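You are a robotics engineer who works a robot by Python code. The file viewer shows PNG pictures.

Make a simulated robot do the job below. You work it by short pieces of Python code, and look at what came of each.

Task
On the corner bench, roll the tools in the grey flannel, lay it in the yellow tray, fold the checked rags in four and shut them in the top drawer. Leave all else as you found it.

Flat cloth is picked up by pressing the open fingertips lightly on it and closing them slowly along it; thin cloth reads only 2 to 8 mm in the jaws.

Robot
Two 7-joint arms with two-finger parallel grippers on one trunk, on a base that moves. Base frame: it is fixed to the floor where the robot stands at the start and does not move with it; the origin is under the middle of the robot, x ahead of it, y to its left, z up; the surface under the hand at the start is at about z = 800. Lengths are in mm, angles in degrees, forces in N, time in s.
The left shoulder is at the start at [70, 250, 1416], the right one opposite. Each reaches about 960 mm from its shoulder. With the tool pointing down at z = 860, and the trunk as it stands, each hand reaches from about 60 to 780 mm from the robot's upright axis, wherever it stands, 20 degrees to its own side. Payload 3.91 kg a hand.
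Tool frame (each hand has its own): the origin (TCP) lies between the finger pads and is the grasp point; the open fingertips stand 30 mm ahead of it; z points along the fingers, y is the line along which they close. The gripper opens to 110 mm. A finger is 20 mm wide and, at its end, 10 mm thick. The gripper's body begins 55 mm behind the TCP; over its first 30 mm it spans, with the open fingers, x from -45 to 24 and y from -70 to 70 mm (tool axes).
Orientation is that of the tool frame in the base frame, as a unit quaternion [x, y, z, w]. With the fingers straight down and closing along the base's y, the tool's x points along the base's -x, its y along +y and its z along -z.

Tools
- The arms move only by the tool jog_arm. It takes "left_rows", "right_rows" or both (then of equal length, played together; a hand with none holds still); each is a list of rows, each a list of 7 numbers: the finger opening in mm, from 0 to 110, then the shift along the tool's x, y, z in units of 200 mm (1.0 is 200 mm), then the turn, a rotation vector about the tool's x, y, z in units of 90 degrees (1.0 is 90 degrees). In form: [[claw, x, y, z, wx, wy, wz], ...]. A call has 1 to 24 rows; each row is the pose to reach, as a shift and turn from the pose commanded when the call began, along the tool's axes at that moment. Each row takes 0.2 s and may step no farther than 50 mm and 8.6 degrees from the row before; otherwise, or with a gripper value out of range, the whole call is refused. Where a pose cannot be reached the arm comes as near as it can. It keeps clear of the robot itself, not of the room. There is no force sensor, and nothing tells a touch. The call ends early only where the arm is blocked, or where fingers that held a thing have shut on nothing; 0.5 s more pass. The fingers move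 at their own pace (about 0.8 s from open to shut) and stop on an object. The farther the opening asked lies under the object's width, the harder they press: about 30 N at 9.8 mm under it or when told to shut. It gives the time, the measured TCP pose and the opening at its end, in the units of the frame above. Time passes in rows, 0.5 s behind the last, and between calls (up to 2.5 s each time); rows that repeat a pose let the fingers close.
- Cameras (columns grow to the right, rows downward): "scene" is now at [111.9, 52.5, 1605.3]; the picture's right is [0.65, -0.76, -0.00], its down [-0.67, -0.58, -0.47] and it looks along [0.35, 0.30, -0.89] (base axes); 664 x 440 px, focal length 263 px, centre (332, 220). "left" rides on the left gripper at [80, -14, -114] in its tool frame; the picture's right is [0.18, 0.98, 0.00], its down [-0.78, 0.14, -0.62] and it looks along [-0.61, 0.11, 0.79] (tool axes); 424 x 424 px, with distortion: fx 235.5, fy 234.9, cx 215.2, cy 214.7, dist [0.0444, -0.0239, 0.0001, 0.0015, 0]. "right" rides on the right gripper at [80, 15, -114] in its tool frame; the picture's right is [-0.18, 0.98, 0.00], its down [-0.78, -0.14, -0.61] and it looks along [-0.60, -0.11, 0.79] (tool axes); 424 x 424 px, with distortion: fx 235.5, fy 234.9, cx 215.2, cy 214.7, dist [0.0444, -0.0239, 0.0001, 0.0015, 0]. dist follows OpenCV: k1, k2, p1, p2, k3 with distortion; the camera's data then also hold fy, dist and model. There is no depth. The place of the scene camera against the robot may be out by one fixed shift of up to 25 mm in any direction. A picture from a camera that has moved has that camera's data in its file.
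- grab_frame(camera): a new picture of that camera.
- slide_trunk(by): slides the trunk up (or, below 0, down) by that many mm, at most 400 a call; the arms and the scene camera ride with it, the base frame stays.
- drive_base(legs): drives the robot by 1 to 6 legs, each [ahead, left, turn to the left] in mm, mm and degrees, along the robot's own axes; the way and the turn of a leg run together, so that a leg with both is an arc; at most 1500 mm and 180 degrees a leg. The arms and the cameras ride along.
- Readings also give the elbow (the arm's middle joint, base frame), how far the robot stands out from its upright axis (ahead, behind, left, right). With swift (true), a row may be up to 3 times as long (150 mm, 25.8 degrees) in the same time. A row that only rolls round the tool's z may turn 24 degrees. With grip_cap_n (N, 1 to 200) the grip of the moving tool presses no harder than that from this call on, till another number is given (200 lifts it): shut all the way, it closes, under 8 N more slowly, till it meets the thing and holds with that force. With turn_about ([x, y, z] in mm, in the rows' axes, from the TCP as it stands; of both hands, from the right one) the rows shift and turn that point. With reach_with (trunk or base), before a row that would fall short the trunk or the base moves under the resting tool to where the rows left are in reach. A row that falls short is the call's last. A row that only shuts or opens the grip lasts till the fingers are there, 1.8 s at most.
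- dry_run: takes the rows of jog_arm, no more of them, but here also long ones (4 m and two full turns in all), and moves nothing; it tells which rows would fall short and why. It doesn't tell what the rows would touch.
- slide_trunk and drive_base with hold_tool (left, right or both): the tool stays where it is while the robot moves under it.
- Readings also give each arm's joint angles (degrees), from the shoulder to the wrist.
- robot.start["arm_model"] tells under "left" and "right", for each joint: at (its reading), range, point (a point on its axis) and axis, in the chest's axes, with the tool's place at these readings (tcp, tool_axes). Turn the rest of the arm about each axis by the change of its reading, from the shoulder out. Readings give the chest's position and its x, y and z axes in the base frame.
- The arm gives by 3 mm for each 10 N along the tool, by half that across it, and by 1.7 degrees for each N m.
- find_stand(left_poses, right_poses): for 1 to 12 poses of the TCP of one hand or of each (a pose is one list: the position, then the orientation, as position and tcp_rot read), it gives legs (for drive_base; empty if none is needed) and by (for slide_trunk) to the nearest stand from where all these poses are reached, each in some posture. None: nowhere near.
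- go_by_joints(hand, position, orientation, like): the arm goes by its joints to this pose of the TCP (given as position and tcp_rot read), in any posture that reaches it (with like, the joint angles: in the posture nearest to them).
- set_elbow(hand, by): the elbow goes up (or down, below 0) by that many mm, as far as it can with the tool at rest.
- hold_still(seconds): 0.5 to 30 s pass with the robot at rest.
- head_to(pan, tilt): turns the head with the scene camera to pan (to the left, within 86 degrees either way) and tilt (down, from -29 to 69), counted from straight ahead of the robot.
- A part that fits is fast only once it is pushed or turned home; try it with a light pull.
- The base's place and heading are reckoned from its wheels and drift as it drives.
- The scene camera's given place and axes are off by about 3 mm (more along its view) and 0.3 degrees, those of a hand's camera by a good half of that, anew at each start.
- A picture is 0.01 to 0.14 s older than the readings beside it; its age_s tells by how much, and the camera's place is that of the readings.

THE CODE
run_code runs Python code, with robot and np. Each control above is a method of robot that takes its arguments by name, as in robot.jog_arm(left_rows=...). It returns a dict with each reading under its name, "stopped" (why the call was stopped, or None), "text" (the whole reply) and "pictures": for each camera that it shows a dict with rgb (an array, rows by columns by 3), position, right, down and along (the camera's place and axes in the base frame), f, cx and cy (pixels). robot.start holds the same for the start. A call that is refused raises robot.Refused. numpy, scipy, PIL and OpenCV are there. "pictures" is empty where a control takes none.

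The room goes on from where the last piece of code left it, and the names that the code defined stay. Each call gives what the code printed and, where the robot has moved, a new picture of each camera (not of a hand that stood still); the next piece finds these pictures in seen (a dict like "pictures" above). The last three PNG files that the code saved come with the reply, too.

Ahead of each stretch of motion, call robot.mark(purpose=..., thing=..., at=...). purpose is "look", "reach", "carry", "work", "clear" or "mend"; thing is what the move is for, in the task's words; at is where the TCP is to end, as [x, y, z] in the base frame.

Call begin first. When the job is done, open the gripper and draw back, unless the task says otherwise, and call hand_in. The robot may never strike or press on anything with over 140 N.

Request:
begin()

```text
The code runs in /workdir/runs/start0.
clock: 0.0
left_position: [481.3, 501.2, 1037.1]
left_tcp_rot: [0.0, 1.0, -0.001, 0.002]
left_gripper_width: 110.1
left_joint angles: [6.7, 54.2, -6.4, 102.7, 55.3, -98.5, 14.1]
left_elbow: [117.0, 573.1, 1184.0]
right_position: [420.1, 40.7, 998.3]
right_tcp_rot: [-0.002, 1.0, 0.0, -0.002]
right_gripper_width: 110.1
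right_joint angles: [22.0, 2.2, -51.7, 104.2, 20.5, -115.2, 58.1]
right_elbow: [231.3, -249.1, 1049.0]
trunk travel left (down, up): [-851.0, 89.0]
robot x, y, heading: [-2.5, 0.8, -0.1]
stands out: [530.0, 290.0, 660.0, 330.0]
chest position: [3.8, 2.6, 1415.6]
chest axes: [[1.0, 0.0, -0.0027], [0.0, 1.0, -0.0019], [0.0027, 0.0019, 1.0]]
head pan, tilt: [40.7, 62.1]
at 0 s; pictures: scene, right, left
```

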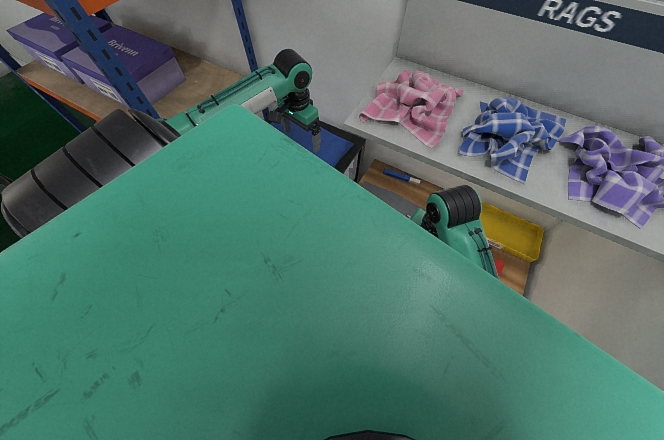

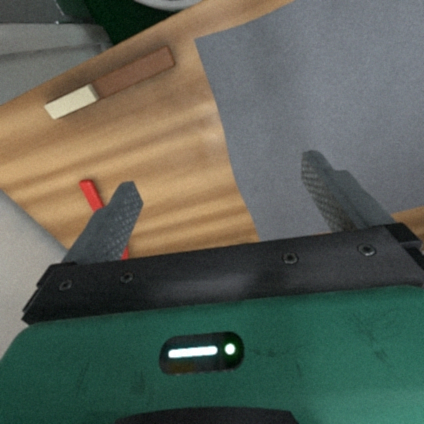

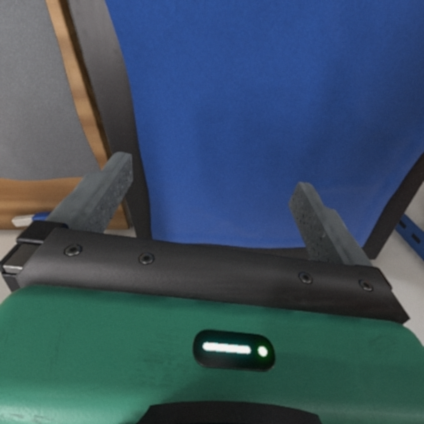

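```python
import numpy as np, json
from PIL import Image
s=robot.start
for k,v in s.items():
    if k=='pictures':
        for c,p in v.items():
            print(c,{a:(b if a!='rgb' else b.shape) for a,b in p.items()})
    else: print(k,':',v)
print([m for m in dir(robot) if not m.startswith('_')])
def save(p,name,sc=2,crop=None):
    im=Image.fromarray(np.asarray(p['rgb']).astype(np.uint8))
    if crop: im=im.crop(crop)
    im=im.resize((int(im.width*sc),int(im.height*sc)),Image.LANCZOS); im.save(name)
save(s['pictures']['scene'],'s.png',2)
```

```text
stopped : None
text : clock: 0.0
left_position: [481.3, 501.2, 1037.1]
left_tcp_rot: [0.0, 1.0, -0.001, 0.002]
left_gripper_width: 110.1
left_joint angles: [6.7, 54.2, -6.4, 102.7, 55.3, -98.5, 14.1]
left_elbow: [117.0, 573.1, 1184.0]
right_position: [420.1, 40.7, 998.3]
right_tcp_rot: [-0.002, 1.0, 0.0, -0.002]
right_gripper_width: 110.1
right_joint angles: [22.0, 2.2, -51.7, 104.2, 20.5, -115.2, 58.1]
right_elbow: [231.3, -249.1, 1049.0]
trunk travel left (down, up): [-851.0, 89.0]
robot x, y, heading: [-2.5, 0.8, -0.1]
stands out: [530.0, 290.0, 660.0, 330.0]
chest position: [3.8, 2.6, 1415.6]
chest axes: [[1.0, 0.0, -0.0027], [0.0, 1.0, -0.0019], [0.0027, 0.0019, 1.0]]
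head pan, tilt: [40.7, 62.1]
clock : 0.0
left_position : [481.3, 501.2, 1037.1]
left_tcp_rot : [0.0, 1.0, -0.001, 0.002]
left_gripper_width : 110.1
left_joint angles : [6.7, 54.2, -6.4, 102.7, 55.3, -98.5, 14.1]
left_elbow : [117.0, 573.1, 1184.0]
right_position : [420.1, 40.7, 998.3]
right_tcp_rot : [-0.002, 1.0, 0.0, -0.002]
right_gripper_width : 110.1
right_joint angles : [22.0, 2.2, -51.7, 104.2, 20.5, -115.2, 58.1]
right_elbow : [231.3, -249.1, 1049.0]
trunk travel left (down, up) : [-851.0, 89.0]
robot x, y, heading : [-2.5, 0.8, -0.1]
stands out : [530.0, 290.0, 660.0, 330.0]
chest position : [3.8, 2.6, 1415.6]
chest axes : [[1.0, 0.0, -0.0027], [0.0, 1.0, -0.0019], [0.0027, 0.0019, 1.0]]
head pan, tilt : [40.7, 62.1]
scene {'position': array([ 111.9,   52.5, 1605.3]), 'right': array([ 6.516e-01, -7.586e-01, -3.000e-04]), 'down': array([-0.6715, -0.5766, -0.4653]), 'along': array([ 0.3528,  0.3034, -0.8851]), 'f': 262.7, 'cx': 332.0, 'cy': 220.0, 'age_s': 0.05, 'rgb': (440, 664, 3)}
right {'position': array([ 340.4,   55.1, 1113. ]), 'right': array([ 0.1757,  0.9844, -0.0029]), 'down': array([ 0.7791, -0.1372,  0.6118]), 'along': array([ 0.6018, -0.1098, -0.791 ]), 'f': 235.5, 'cx': 215.2, 'cy': 214.7, 'fy': 234.9, 'dist': array([ 0.0444, -0.0239,  0.0001,  0.0015,  0.    ]), 'model': 'radial', 'age_s': 0.031, 'rgb': (424, 424, 3)}
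left {'position': array([ 401.8,  485.6, 1150.7]), 'right': array([-0.1771,  0.9842, -0.0035]), 'down': array([0.7745, 0.1415, 0.6166]), 'along': array([ 0.6074,  0.1065, -0.7873]), 'f': 235.5, 'cx': 215.2, 'cy': 214.7, 'fy': 234.9, 'dist': array([ 0.0444, -0.0239,  0.0001,  0.0015,  0.    ]), 'model': 'radial', 'age_s': 0.045, 'rgb': (424, 424, 3)}
arm_model : {'left': {'at': [6.74, 54.17, -6.4, 102.68, 55.3, -98.54, 14.1], 'range': [[-66.0, 170.0], [-23.0, 147.0], [-147.0, 147.0], [2.0, 144.0], [-164.0, 164.0], [-115.0, 115.0], [-172.0, 172.0]], 'point': [[66.2, 171.8, 0.8], [66.2, 247.4, 1.0], [74.7, 344.8, -68.6], [114.3, 570.8, -230.3], [233.4, 557.7, -223.0], [474.4, 496.8, -183.8], [474.8, 496.9, -238.8]], 'axis': [[0.0, -1.0, -0.0019], [0.9928, -0.0002, 0.12], [-0.0703, -0.8118, 0.5797], [-0.014, -0.5803, -0.8143], [-0.9577, 0.2419, -0.156], [-0.2443, -0.9697, -0.0039], [-0.0083, -0.0019, 1.0]], 'slides': [False, False, False, False, False, False, False], 'tcp': [476.0, 497.2, -373.8], 'tool_axes': [[-1.0, 0.0008, -0.0083], [0.0007, 1.0, 0.0019], [0.0083, 0.0019, -1.0]]}, 'right': {'at': [21.99, 2.15, -51.71, 104.2, 20.52, -115.19, 58.14], 'range': [[-66.0, 170.0], [-23.0, 147.0], [-147.0, 147.0], [2.0, 144.0], [-164.0, 164.0], [-115.0, 115.0], [-172.0, 172.0]], 'point': [[66.2, -177.0, 0.2], [66.2, -252.6, 0.0], [111.4, -256.9, -111.0], [228.6, -251.3, -366.1], [295.0, -157.1, -332.3], [414.4, 36.3, -224.5], [414.5, 36.5, -279.5]], 'axis': [[0.0, -1.0, -0.0019], [-0.9263, 0.0007, -0.3768], [0.3766, -0.0358, -0.9257], [0.7182, -0.6198, 0.3162], [0.4749, 0.7688, 0.4283], [0.8509, -0.5253, -0.0007], [0.001, 0.0029, -1.0]], 'slides': [False, False, False, False, False, False, False], 'tcp': [414.6, 36.9, -414.5], 'tool_axes': [[-1.0, -0.0031, -0.001], [-0.0031, 1.0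, 0.0029], [0.001, 0.0029, -1.0]]}}
['Refused', 'start']
at 0 s; pictures: s.png
```

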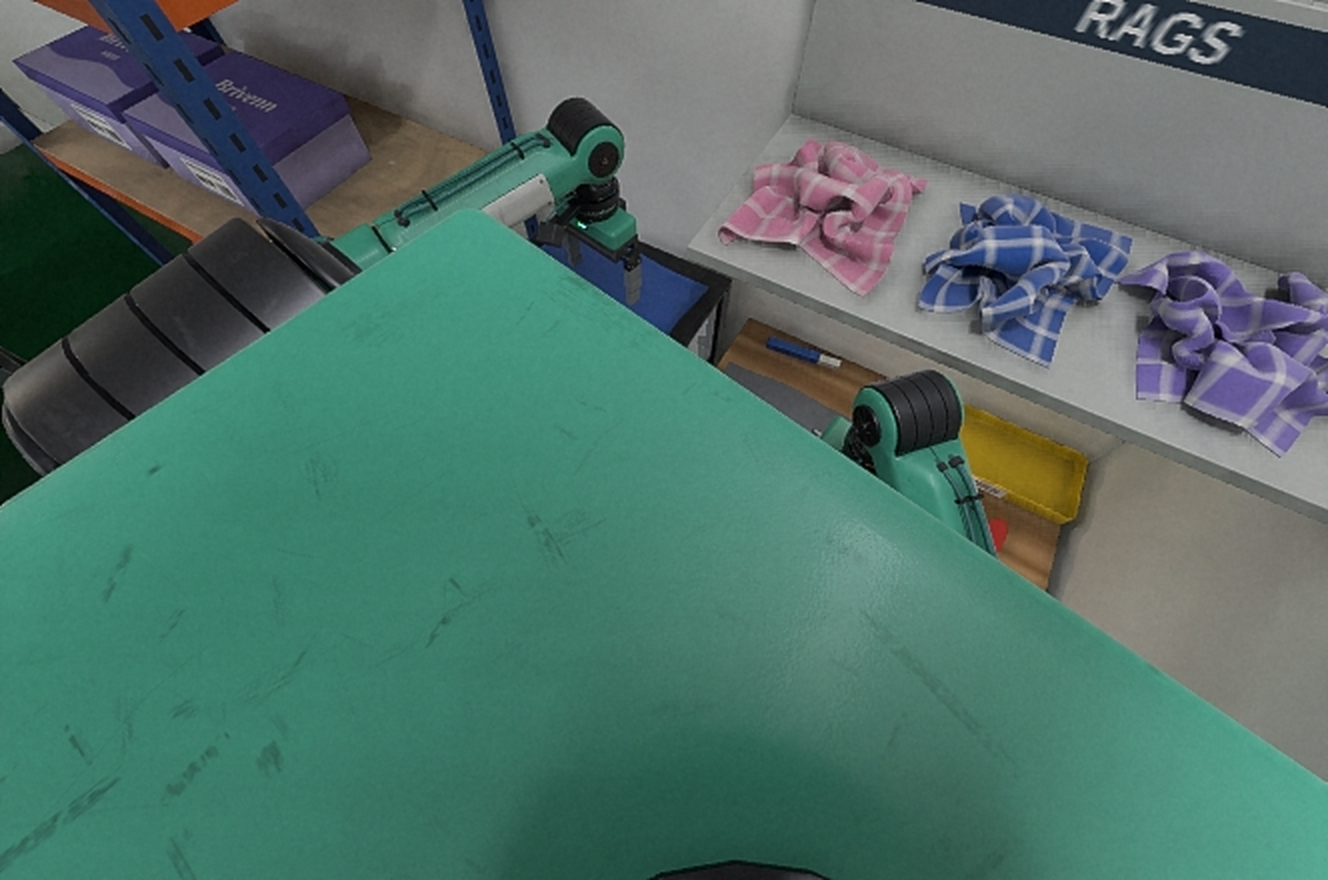

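```python
robot.mark(purpose="look",thing="corner bench",at=[420,41,998])
r=robot.head_to(pan=0,tilt=45)
print(r['text'])
P={}
p=robot.grab_frame(camera='scene')['pictures']['scene']; P['a0']=p
save(p,'s0.png',2)
```

```text
clock: 1.5
left_position: [481.4, 501.4, 1037.0]
left_tcp_rot: [0.0, 1.0, -0.002, 0.001]
left_gripper_width: 110.1
left_joint angles: [6.8, 54.2, -6.4, 102.6, 55.4, -98.6, 14.0]
left_elbow: [118.0, 572.9, 1184.1]
right_position: [420.4, 41.1, 998.5]
right_tcp_rot: [-0.002, 1.0, -0.001, -0.003]
right_gripper_width: 110.1
right_joint angles: [22.1, 2.1, -51.7, 104.1, 20.5, -115.3, 58.1]
right_elbow: [231.9, -249.0, 1050.1]
trunk travel left (down, up): [-851.0, 89.0]
robot x, y, heading: [-2.5, 0.8, -0.1]
stands out: [530.0, 290.0, 660.0, 330.0]
chest position: [3.8, 2.6, 1415.6]
chest axes: [[1.0, 0.0, -0.0027], [0.0, 1.0, -0.0019], [0.0027, 0.0019, 1.0]]
head pan, tilt: [0.0, 45.1]
at 1 s; pictures: scene, s0.png
```

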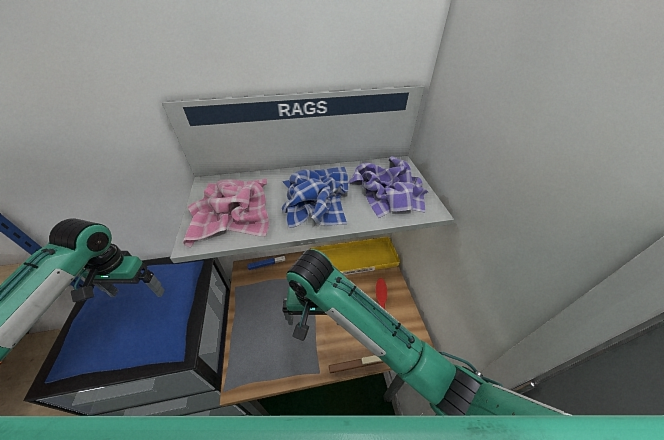

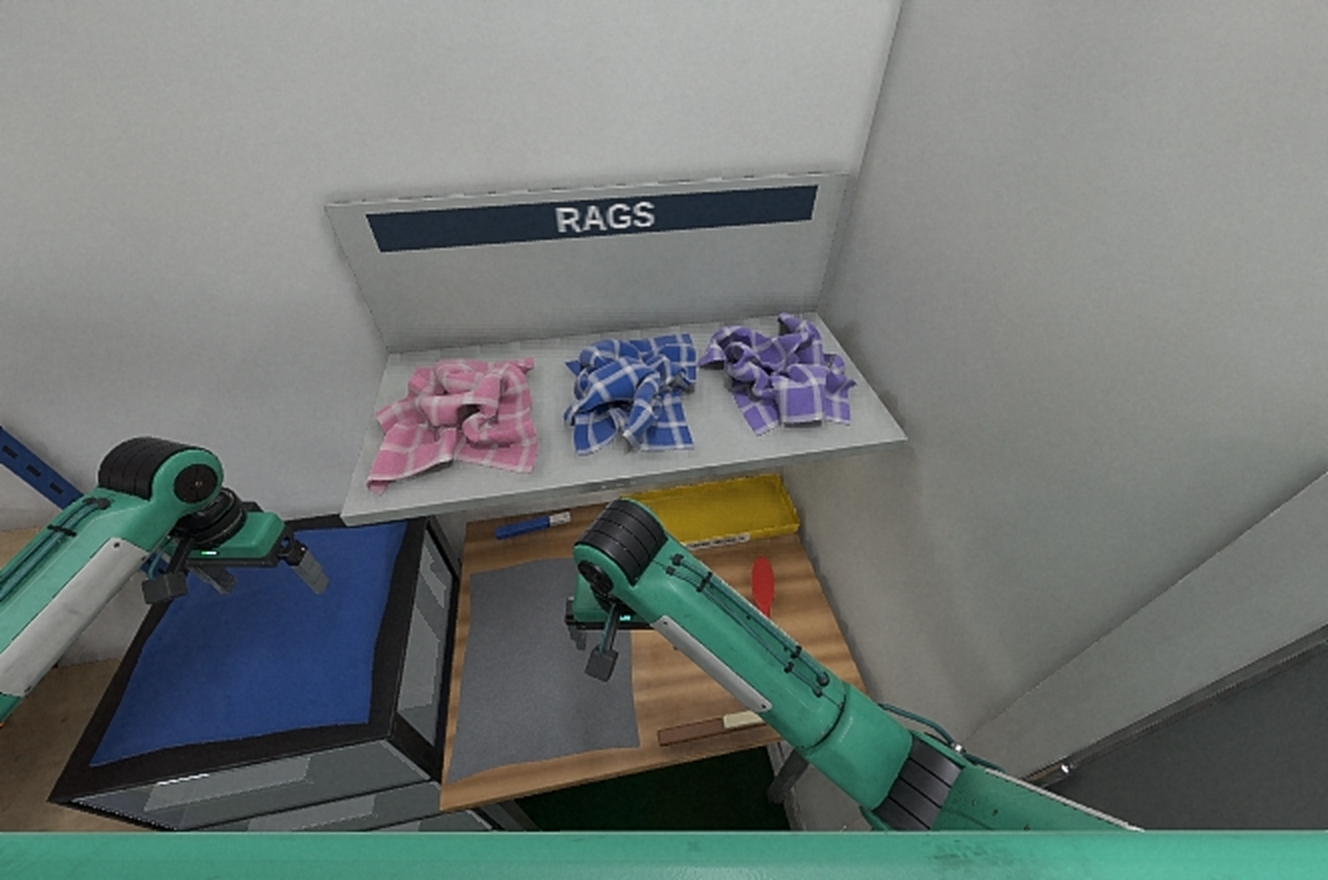

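```python
robot.mark(purpose="look",thing="room round the corner bench",at=[420,41,998])
r=robot.head_to(pan=-60,tilt=35)
p=robot.grab_frame(camera='scene')['pictures']['scene']; P['a1']=p
save(p,'s1.png',2)
r=robot.head_to(pan=65,tilt=35)
p=robot.grab_frame(camera='scene')['pictures']['scene']; P['a2']=p
save(p,'s2.png',2)
save(P['a0'],'s3.png',4,(200,220,460,420))
```

```text
at 6 s; pictures: scene, s1.png, s2.png, s3.png
```

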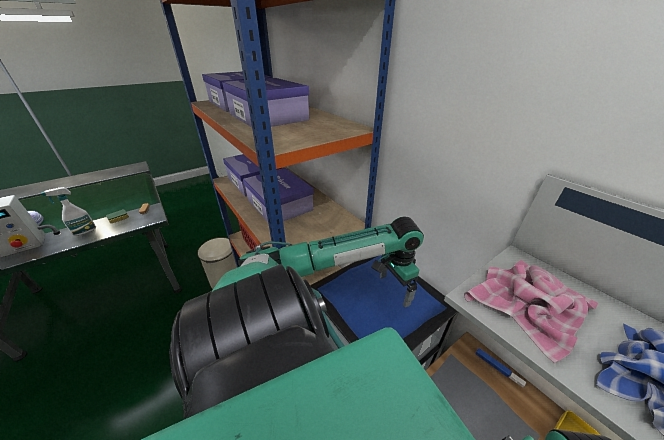

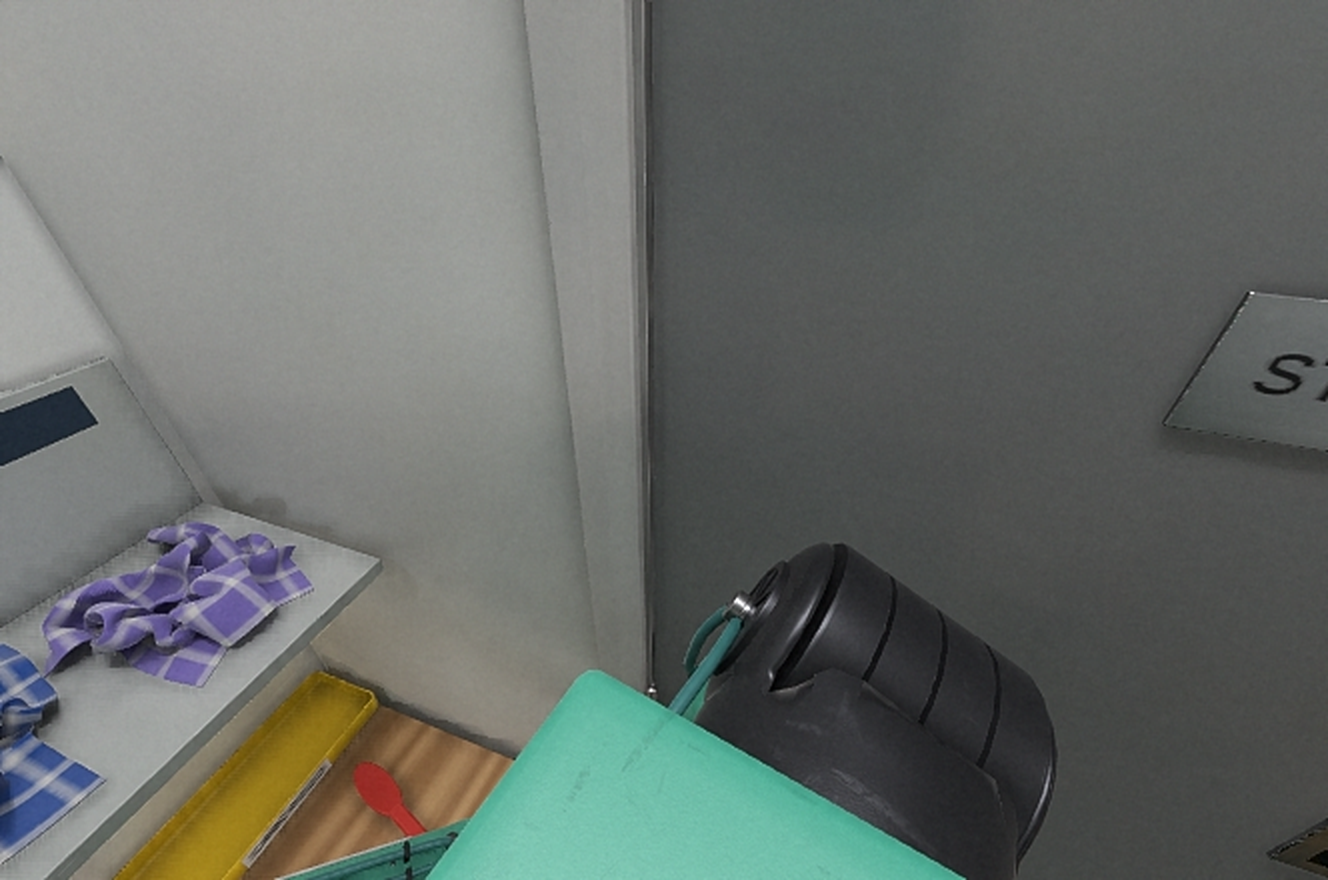

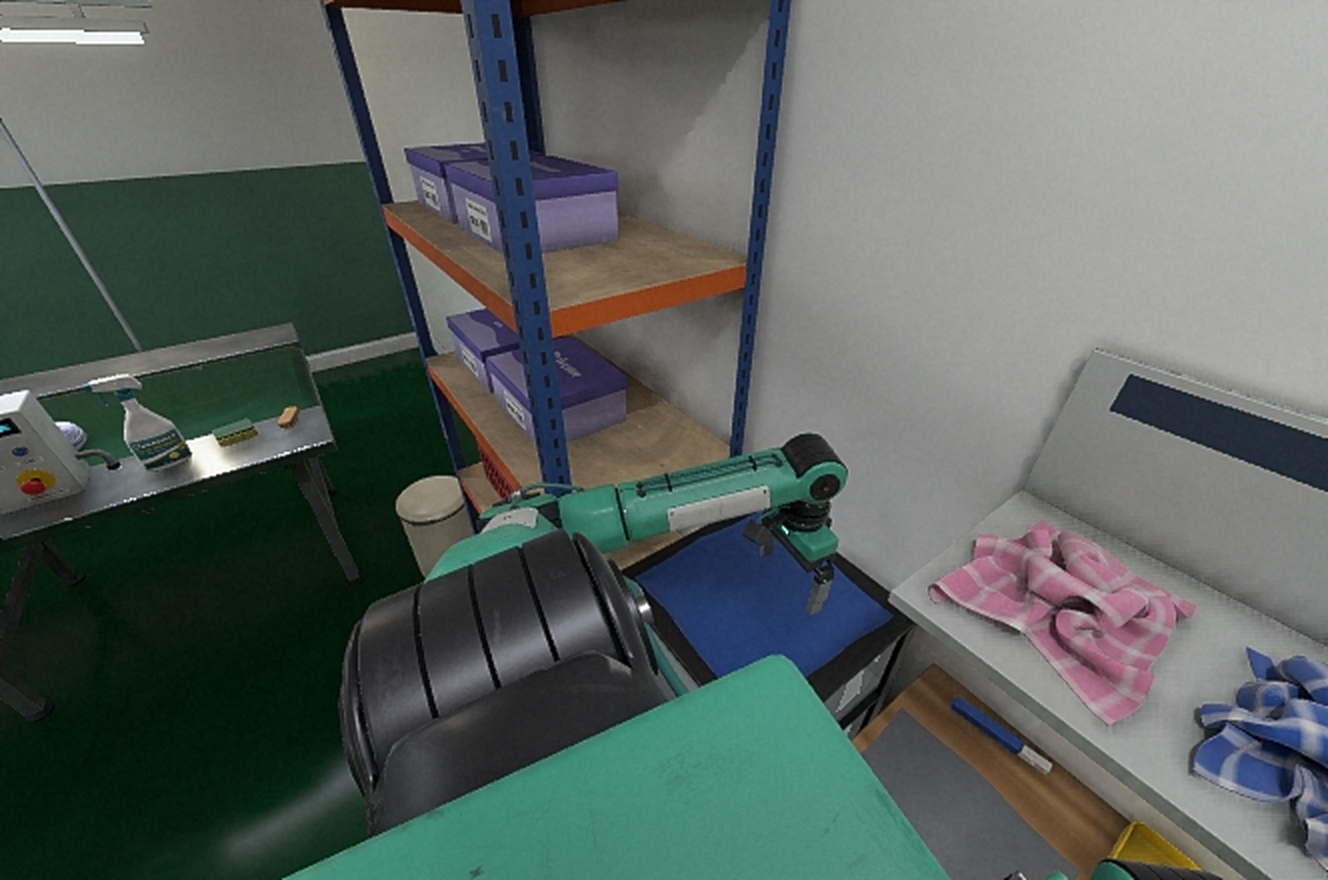

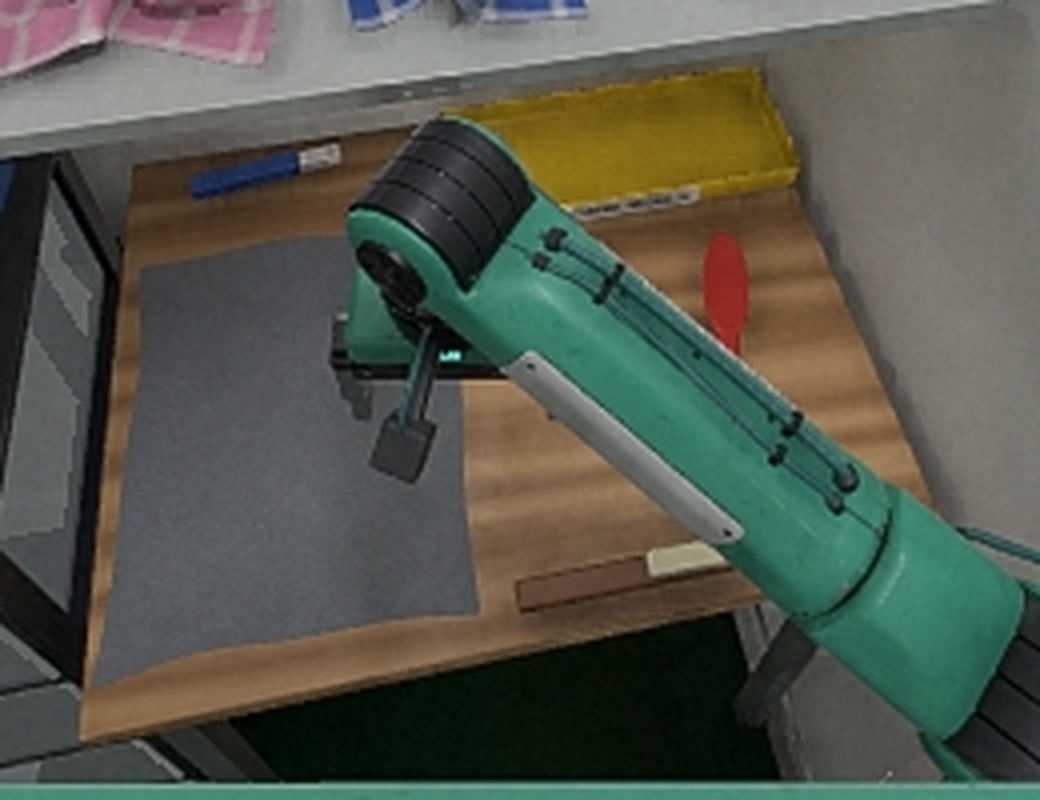

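```python
import cv2
from scipy.spatial.transform import Rotation as Rot
np.set_printoptions(precision=1,suppress=True)
def ray(p,u,v):
    if 'dist' in p:
        K=np.array([[p['f'],0,p['cx']],[0,p['fy'],p['cy']],[0,0,1]])
        x,y=cv2.undistortPoints(np.array([[[u,v]]],float),K,np.array(p['dist'],float))[0,0]
    else:
        x=(u-p['cx'])/p['f']; y=(v-p['cy'])/p['f']
    d=np.array(p['along'])+x*np.array(p['right'])+y*np.array(p['down'])
    return np.array(p['position'],float),d/np.linalg.norm(d)
def onz(p,u,v,z):
    o,d=ray(p,u,v); return o+d*(z-o[2])/d[2]
def proj(p,X):
    X=np.atleast_2d(np.array(X,float))-np.array(p['position'])
    c=np.stack([X@np.array(p['right']),X@np.array(p['down']),X@np.array(p['along'])],1)
    x=c[:,0]/c[:,2]; y=c[:,1]/c[:,2]
    if 'dist' in p:
        k1,k2,p1,p2,k3=p['dist']; r2=x*x+y*y
        f=1+k1*r2+k2*r2*r2+k3*r2**3
        x,y=x*f+2*p1*x*y+p2*(r2+2*x*x), y*f+p1*(r2+2*y*y)+2*p2*x*y
        bad=(r2>2.2)|(c[:,2]<=0)
        u=x*p['f']+p['cx']; v=y*p['fy']+p['cy']
    else:
        bad=c[:,2]<=0
        u=x*p['f']+p['cx']; v=y*p['f']+p['cy']
    u[bad]=-1e4; v[bad]=-1e4
    return np.stack([u,v],1)
def tri(*obs):
    A=np.zeros((3,3)); b=np.zeros(3); rs=[]
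    for p,u,v in obs:
        o,d=ray(p,u,v); M=np.eye(3)-np.outer(d,d); A+=M; b+=M@o; rs.append((o,M))
    X=np.linalg.solve(A,b)
    return X,[round(float(np.linalg.norm(M@(X-o))),1) for o,M in rs]
a0=P['a0']
print(a0['position'])
for n,(u,v) in dict(bench_fl=(441,811),bench_bl=(466,522),bench_br=(788,480),bench_fr=(870,715),fl_fl=(448,783),fl_fr=(639,747),fl_bl=(470,574),red=(762,558),brown_l=(659,738),blue_l=(496,534),blue_r=(570,518),tray_fr=(799,531)).items():
    print(n,onz(a0,u/2,v/2,800))
R0=robot.start['pictures']['right']; L0=robot.start['pictures']['left']
print(tri((a0,639/2,747/2),(R0,196,40)))
print(tri((a0,659/2,738/2),(R0,172,56)))
save(R0,'r.png',2.5); save(L0,'l.png',2.5)
```

```text
[ 153.3    3.  1631.5]
bench_fl [293.2 293.6 800. ]
bench_bl [755.  383.3 800. ]
bench_br [ 862.  -255.8  800. ]
bench_fr [ 410.1 -301.1  800. ]
fl_fl [324.6 293.5 800. ]
fl_fr [368.1  36.7 800. ]
fl_bl [642.3 346.3 800. ]
red [ 675.5 -177.4  800. ]
brown_l [379.5   8.6 800. ]
blue_l [727.4 319.3 800. ]
blue_r [764.7 184.  800. ]
tray_fr [ 734.8 -255.6  800. ]
(array([344.9,  36. , 884.7]), [3.0, 3.0])
(array([353.7,  12.5, 881.9]), [5.6, 5.6])
at 6 s; pictures: r.png, l.png
```

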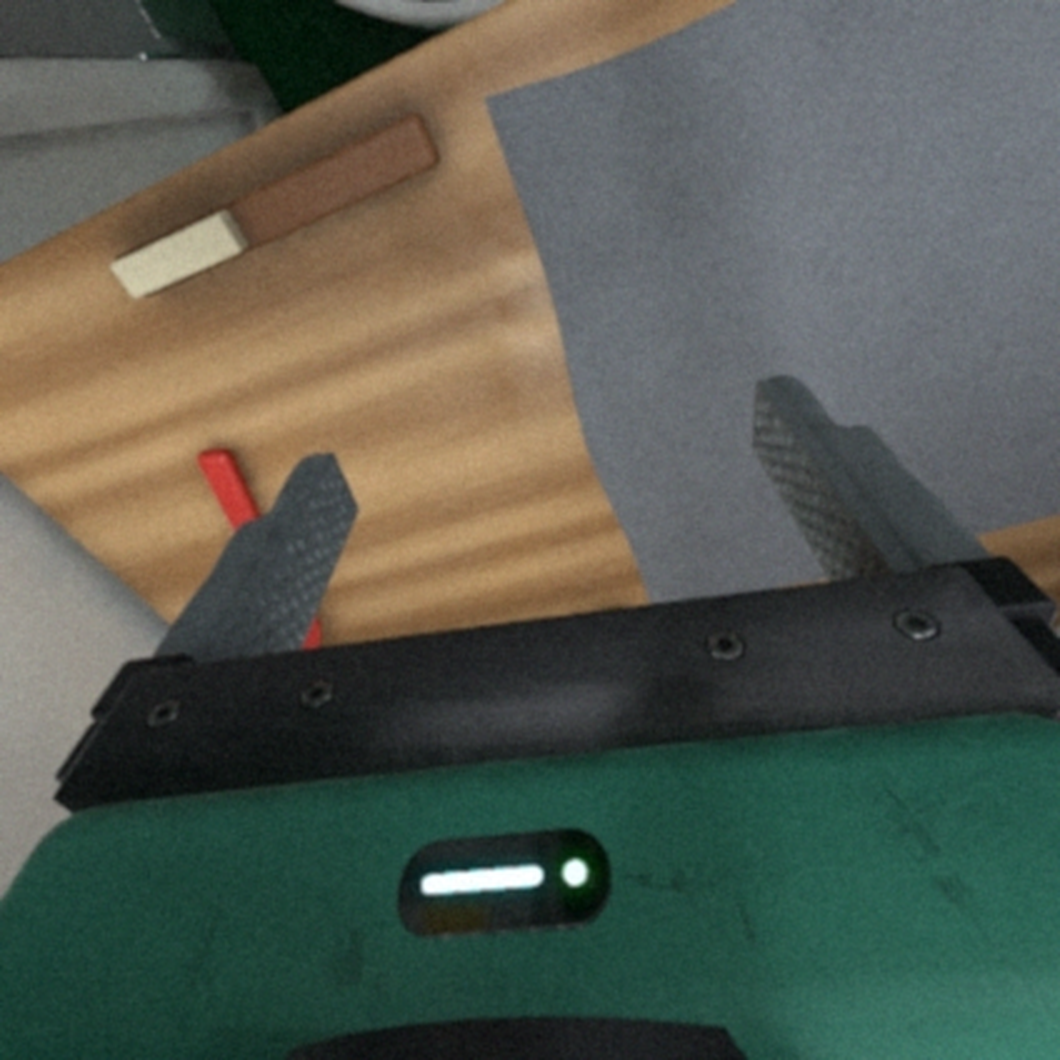

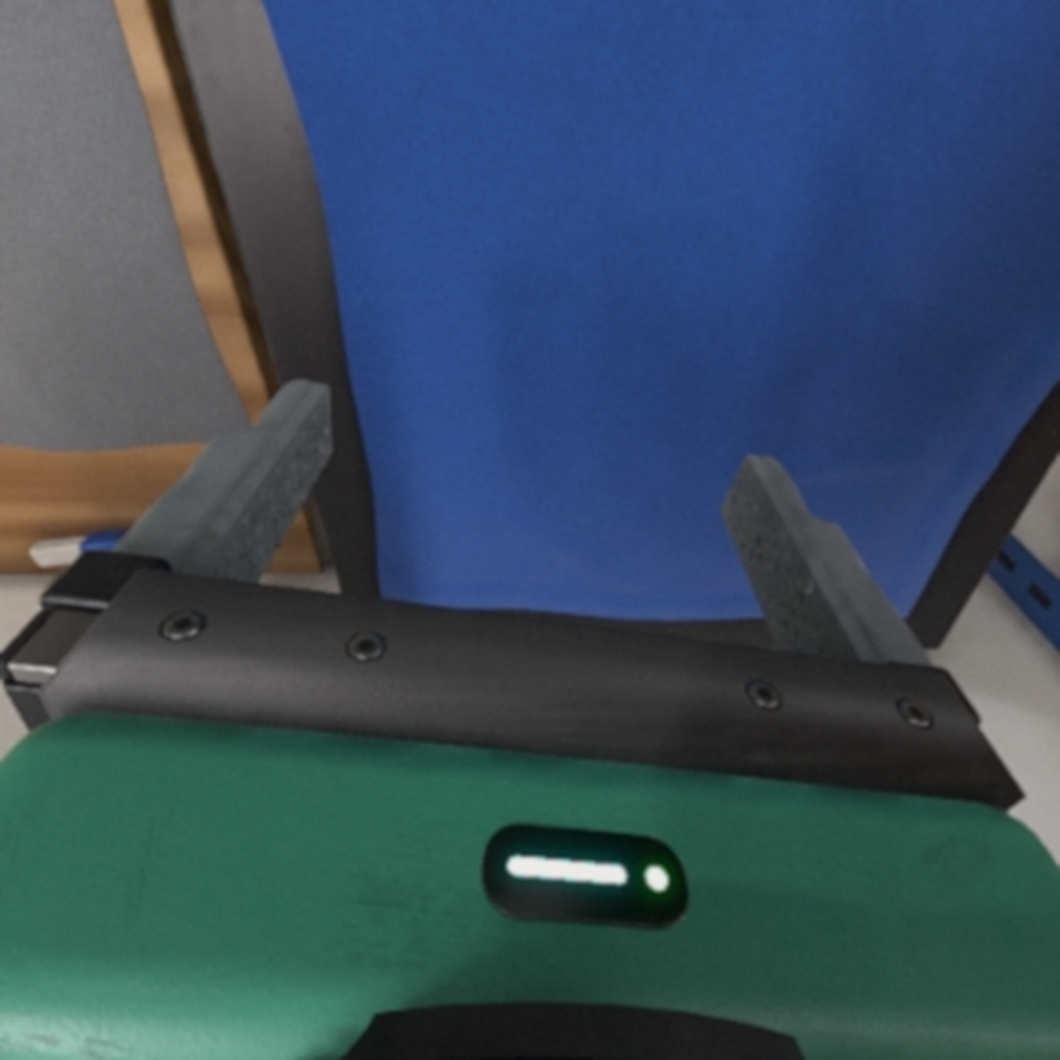

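```python
S0=robot.start['pictures']['scene']; a1=P['a1']; a2=P['a2']
for q in (S0,a0,a1,a2): print(q['position'])
def t2(*obs): return tri(*[(p,u/2,v/2) for p,u,v in obs])
print('shelf fl',t2((a0,341,516),(a2,891,593),(S0,688,249)))
print('shelf fr',t2((a0,906,437),(a1,381,558)))
print('shelf bl',t2((a0,387,353),(a2,1023,489),(S0,792,114)))
print('shelf br',t2((a0,818,312),(a1,204,504)))
print('sign top l',t2((a0,326,205),(a2,1095,349)))
print('bench bl',t2((a0,466,522),(a2,934,664),(S0,750,319),(L0,325*.8,570*.8)))
print('brush tip',t2((a0,570,518),(a2,1051,768),(S0,841,363),(L0,32*.8,556*.8)))
print('flannel bl',t2((a0,470,574),(a2,903,710)))
print('cab br',t2((a0,428,515),(S0,732,280),(L0,345*.8,600*.8)))
print('tray br',t2((a0,779,474),(a1,320,672),(S0,1088,458)))
print('tray fr',t2((a0,799,515),(a1,377,694),(S0,1076,513)))
print('red end',t2((a0,762,558),(a1,357,764)))
save(a0,'s3.png',5,(10,240,270,420))
save(a2,'s2.png',5,(280,230,560,440))
```

```text
[ 111.9   52.5 1605.3]
[ 153.3    3.  1631.5]
[ 108.8  -90.8 1649.9]
[ 100.2  101.5 1649.6]
shelf fl (array([ 473. ,  329. , 1194.8]), [3.5, 1.8, 2.0])
shelf fr (array([ 606.7, -292.5, 1181.4]), [0.8, 0.8])
shelf bl (array([ 735.2,  374. , 1207.9]), [3.2, 0.2, 3.4])
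shelf br (array([ 835.5, -225.7, 1214.2]), [0.6, 0.6])
sign top l (array([ 761. ,  385.2, 1395.1]), [0.9, 0.9])
bench bl (array([742.1, 375.2, 805.7]), [7.9, 1.0, 2.3, 8.9])
brush tip (array([743.4, 177.9, 828.7]), [0.3, 4.1, 4.7, 8.7])
flannel bl (array([624.1, 334.3, 825.7]), [2.7, 2.7])
cab br (array([705.7, 411.7, 887.1]), [1.8, 19.8, 21.0])
tray br (array([ 864.2, -235.6,  814.2]), [1.5, 0.6, 1.1])
tray fr (array([ 770.6, -264.4,  792.5]), [6.0, 6.4, 1.0])
red end (array([ 661.7, -173. ,  829.7]), [4.4, 4.4])
at 6 s; pictures: s3.png, s2.png
```

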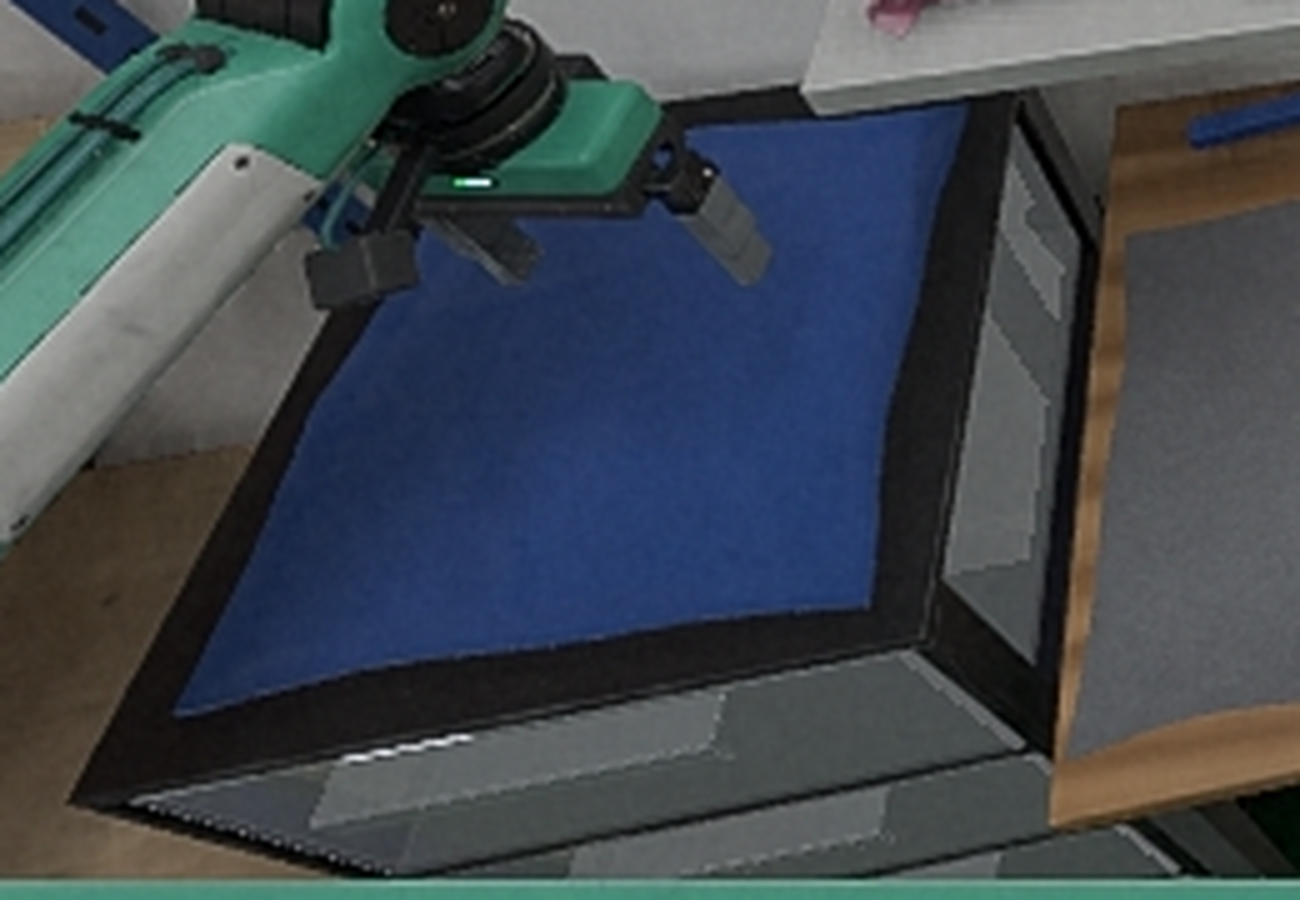

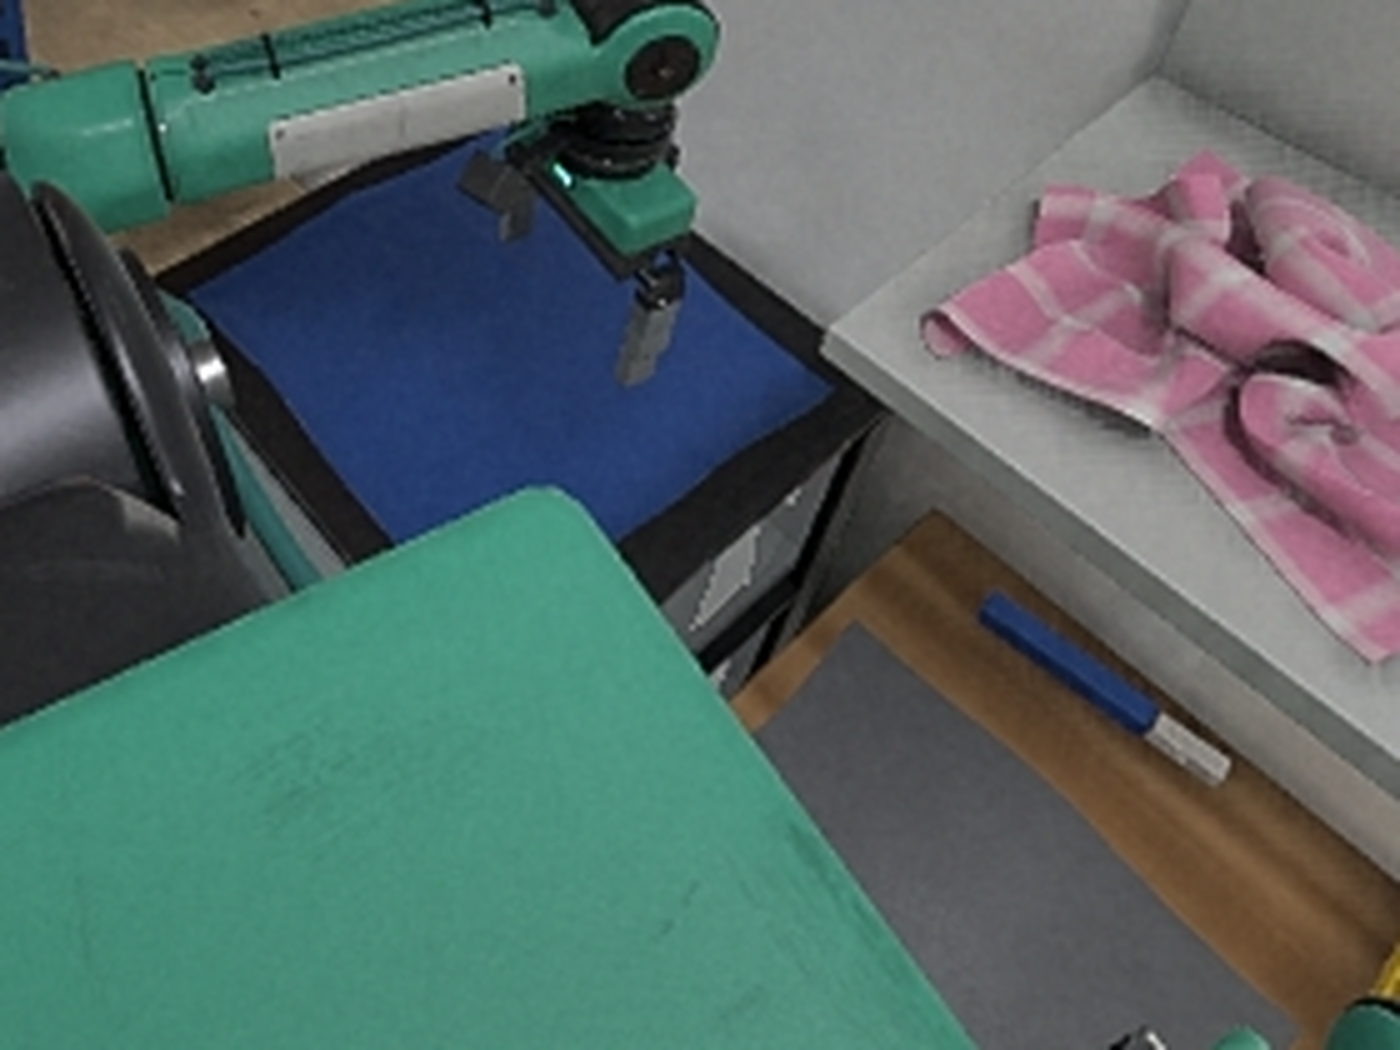

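```python
TH=np.radians(11.0)
U=np.array([np.cos(TH),np.sin(TH),0]); V=np.array([-np.sin(TH),np.cos(TH),0]); Z=np.array([0,0,1.])
B=np.stack([U,V,Z],1)
def W(u,v=None,z=None):
    q=np.array(u,float) if v is None else np.array([u,v,z],float)
    return q@B.T
def Bc(X): return np.array(X,float)@B
from PIL import ImageDraw
def ortho(p,z,ur,vr,name=None,sc=2.0,grid=50,gain=1.0):
    us=np.arange(ur[1],ur[0],-1/sc); vs=np.arange(vr[1],vr[0],-1/sc)
    vv,uu=np.meshgrid(vs,us)
    X=W(np.stack([uu.ravel(),vv.ravel(),np.full(uu.size,z)],1))
    px=proj(p,X).astype(np.float32).reshape(len(us),len(vs),2)
    im=cv2.remap(np.asarray(p['rgb']).astype(np.uint8),px[...,0],px[...,1],cv2.INTER_CUBIC)
    im=np.clip(im*gain,0,255).astype(np.uint8)
    I=Image.fromarray(im); d=ImageDraw.Draw(I,'RGBA')
    if grid:
        for u in np.arange(np.ceil(ur[0]/grid)*grid,ur[1],grid):
            y=(ur[1]-u)*sc; d.line([(0,y),(I.width,y)],fill=(255,255,0,70)); d.text((2,y+1),str(int(u)),fill=(255,255,0,255))
        for v in np.arange(np.ceil(vr[0]/grid)*grid,vr[1],grid):
            x=(vr[1]-v)*sc; d.line([(x,0),(x,I.height)],fill=(255,255,0,70)); d.text((x+2,2),str(int(v)),fill=(255,255,0,255))
    if name: I.save(name)
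    return I
ortho(a0,800,(300,880),(-420,300),'o1.png',1.6)
ortho(R0,800,(300,880),(-420,300),'o2.png',1.6)
ortho(L0,800,(300,880),(-420,300),'o3.png',1.6)
print(robot.dry_run(right_rows=[[60,0,-0.5,0,0,0,0],[60,0,-0.5,0.6,0,0,1.0]]))
for z in (900,930,950,980):
    print(z,[Bc(onz(a0,u,v,z)) for u,v in [(195,368),(214,258),(24,400)]],Bc(onz(L0,345/2.5,600/2.5,z)),Bc(onz(L0,940/2.5,645/2.5,z)))
```

```text
{'stopped': None, 'text': 'every row is in reach', 'every row is in reach': '', 'pictures': {}}
900 [array([414., 272., 900.]), array([759.8, 265.9, 900. ]), array([419. , 651.6, 900. ])] [729.6 282.  900. ] [771.2 643.  900. ]
930 [array([403.2, 259.8, 930. ]), array([734.8, 253.9, 930. ]), array([408. , 623.8, 930. ])] [700.6 296.1 930. ] [737.2 613.9 930. ]
950 [array([396. , 251.7, 950. ]), array([718.2, 245.9, 950. ]), array([400.7, 605.2, 950. ])] [681.2 305.5 950. ] [714.5 594.5 950. ]
980 [array([385.2, 239.4, 980. ]), array([693.2, 233.9, 980. ]), array([389.7, 577.4, 980. ])] [652.2 319.6 980. ] [680.5 565.4 980. ]
at 6 s; pictures: scene, o1.png, o2.png, o3.png
```

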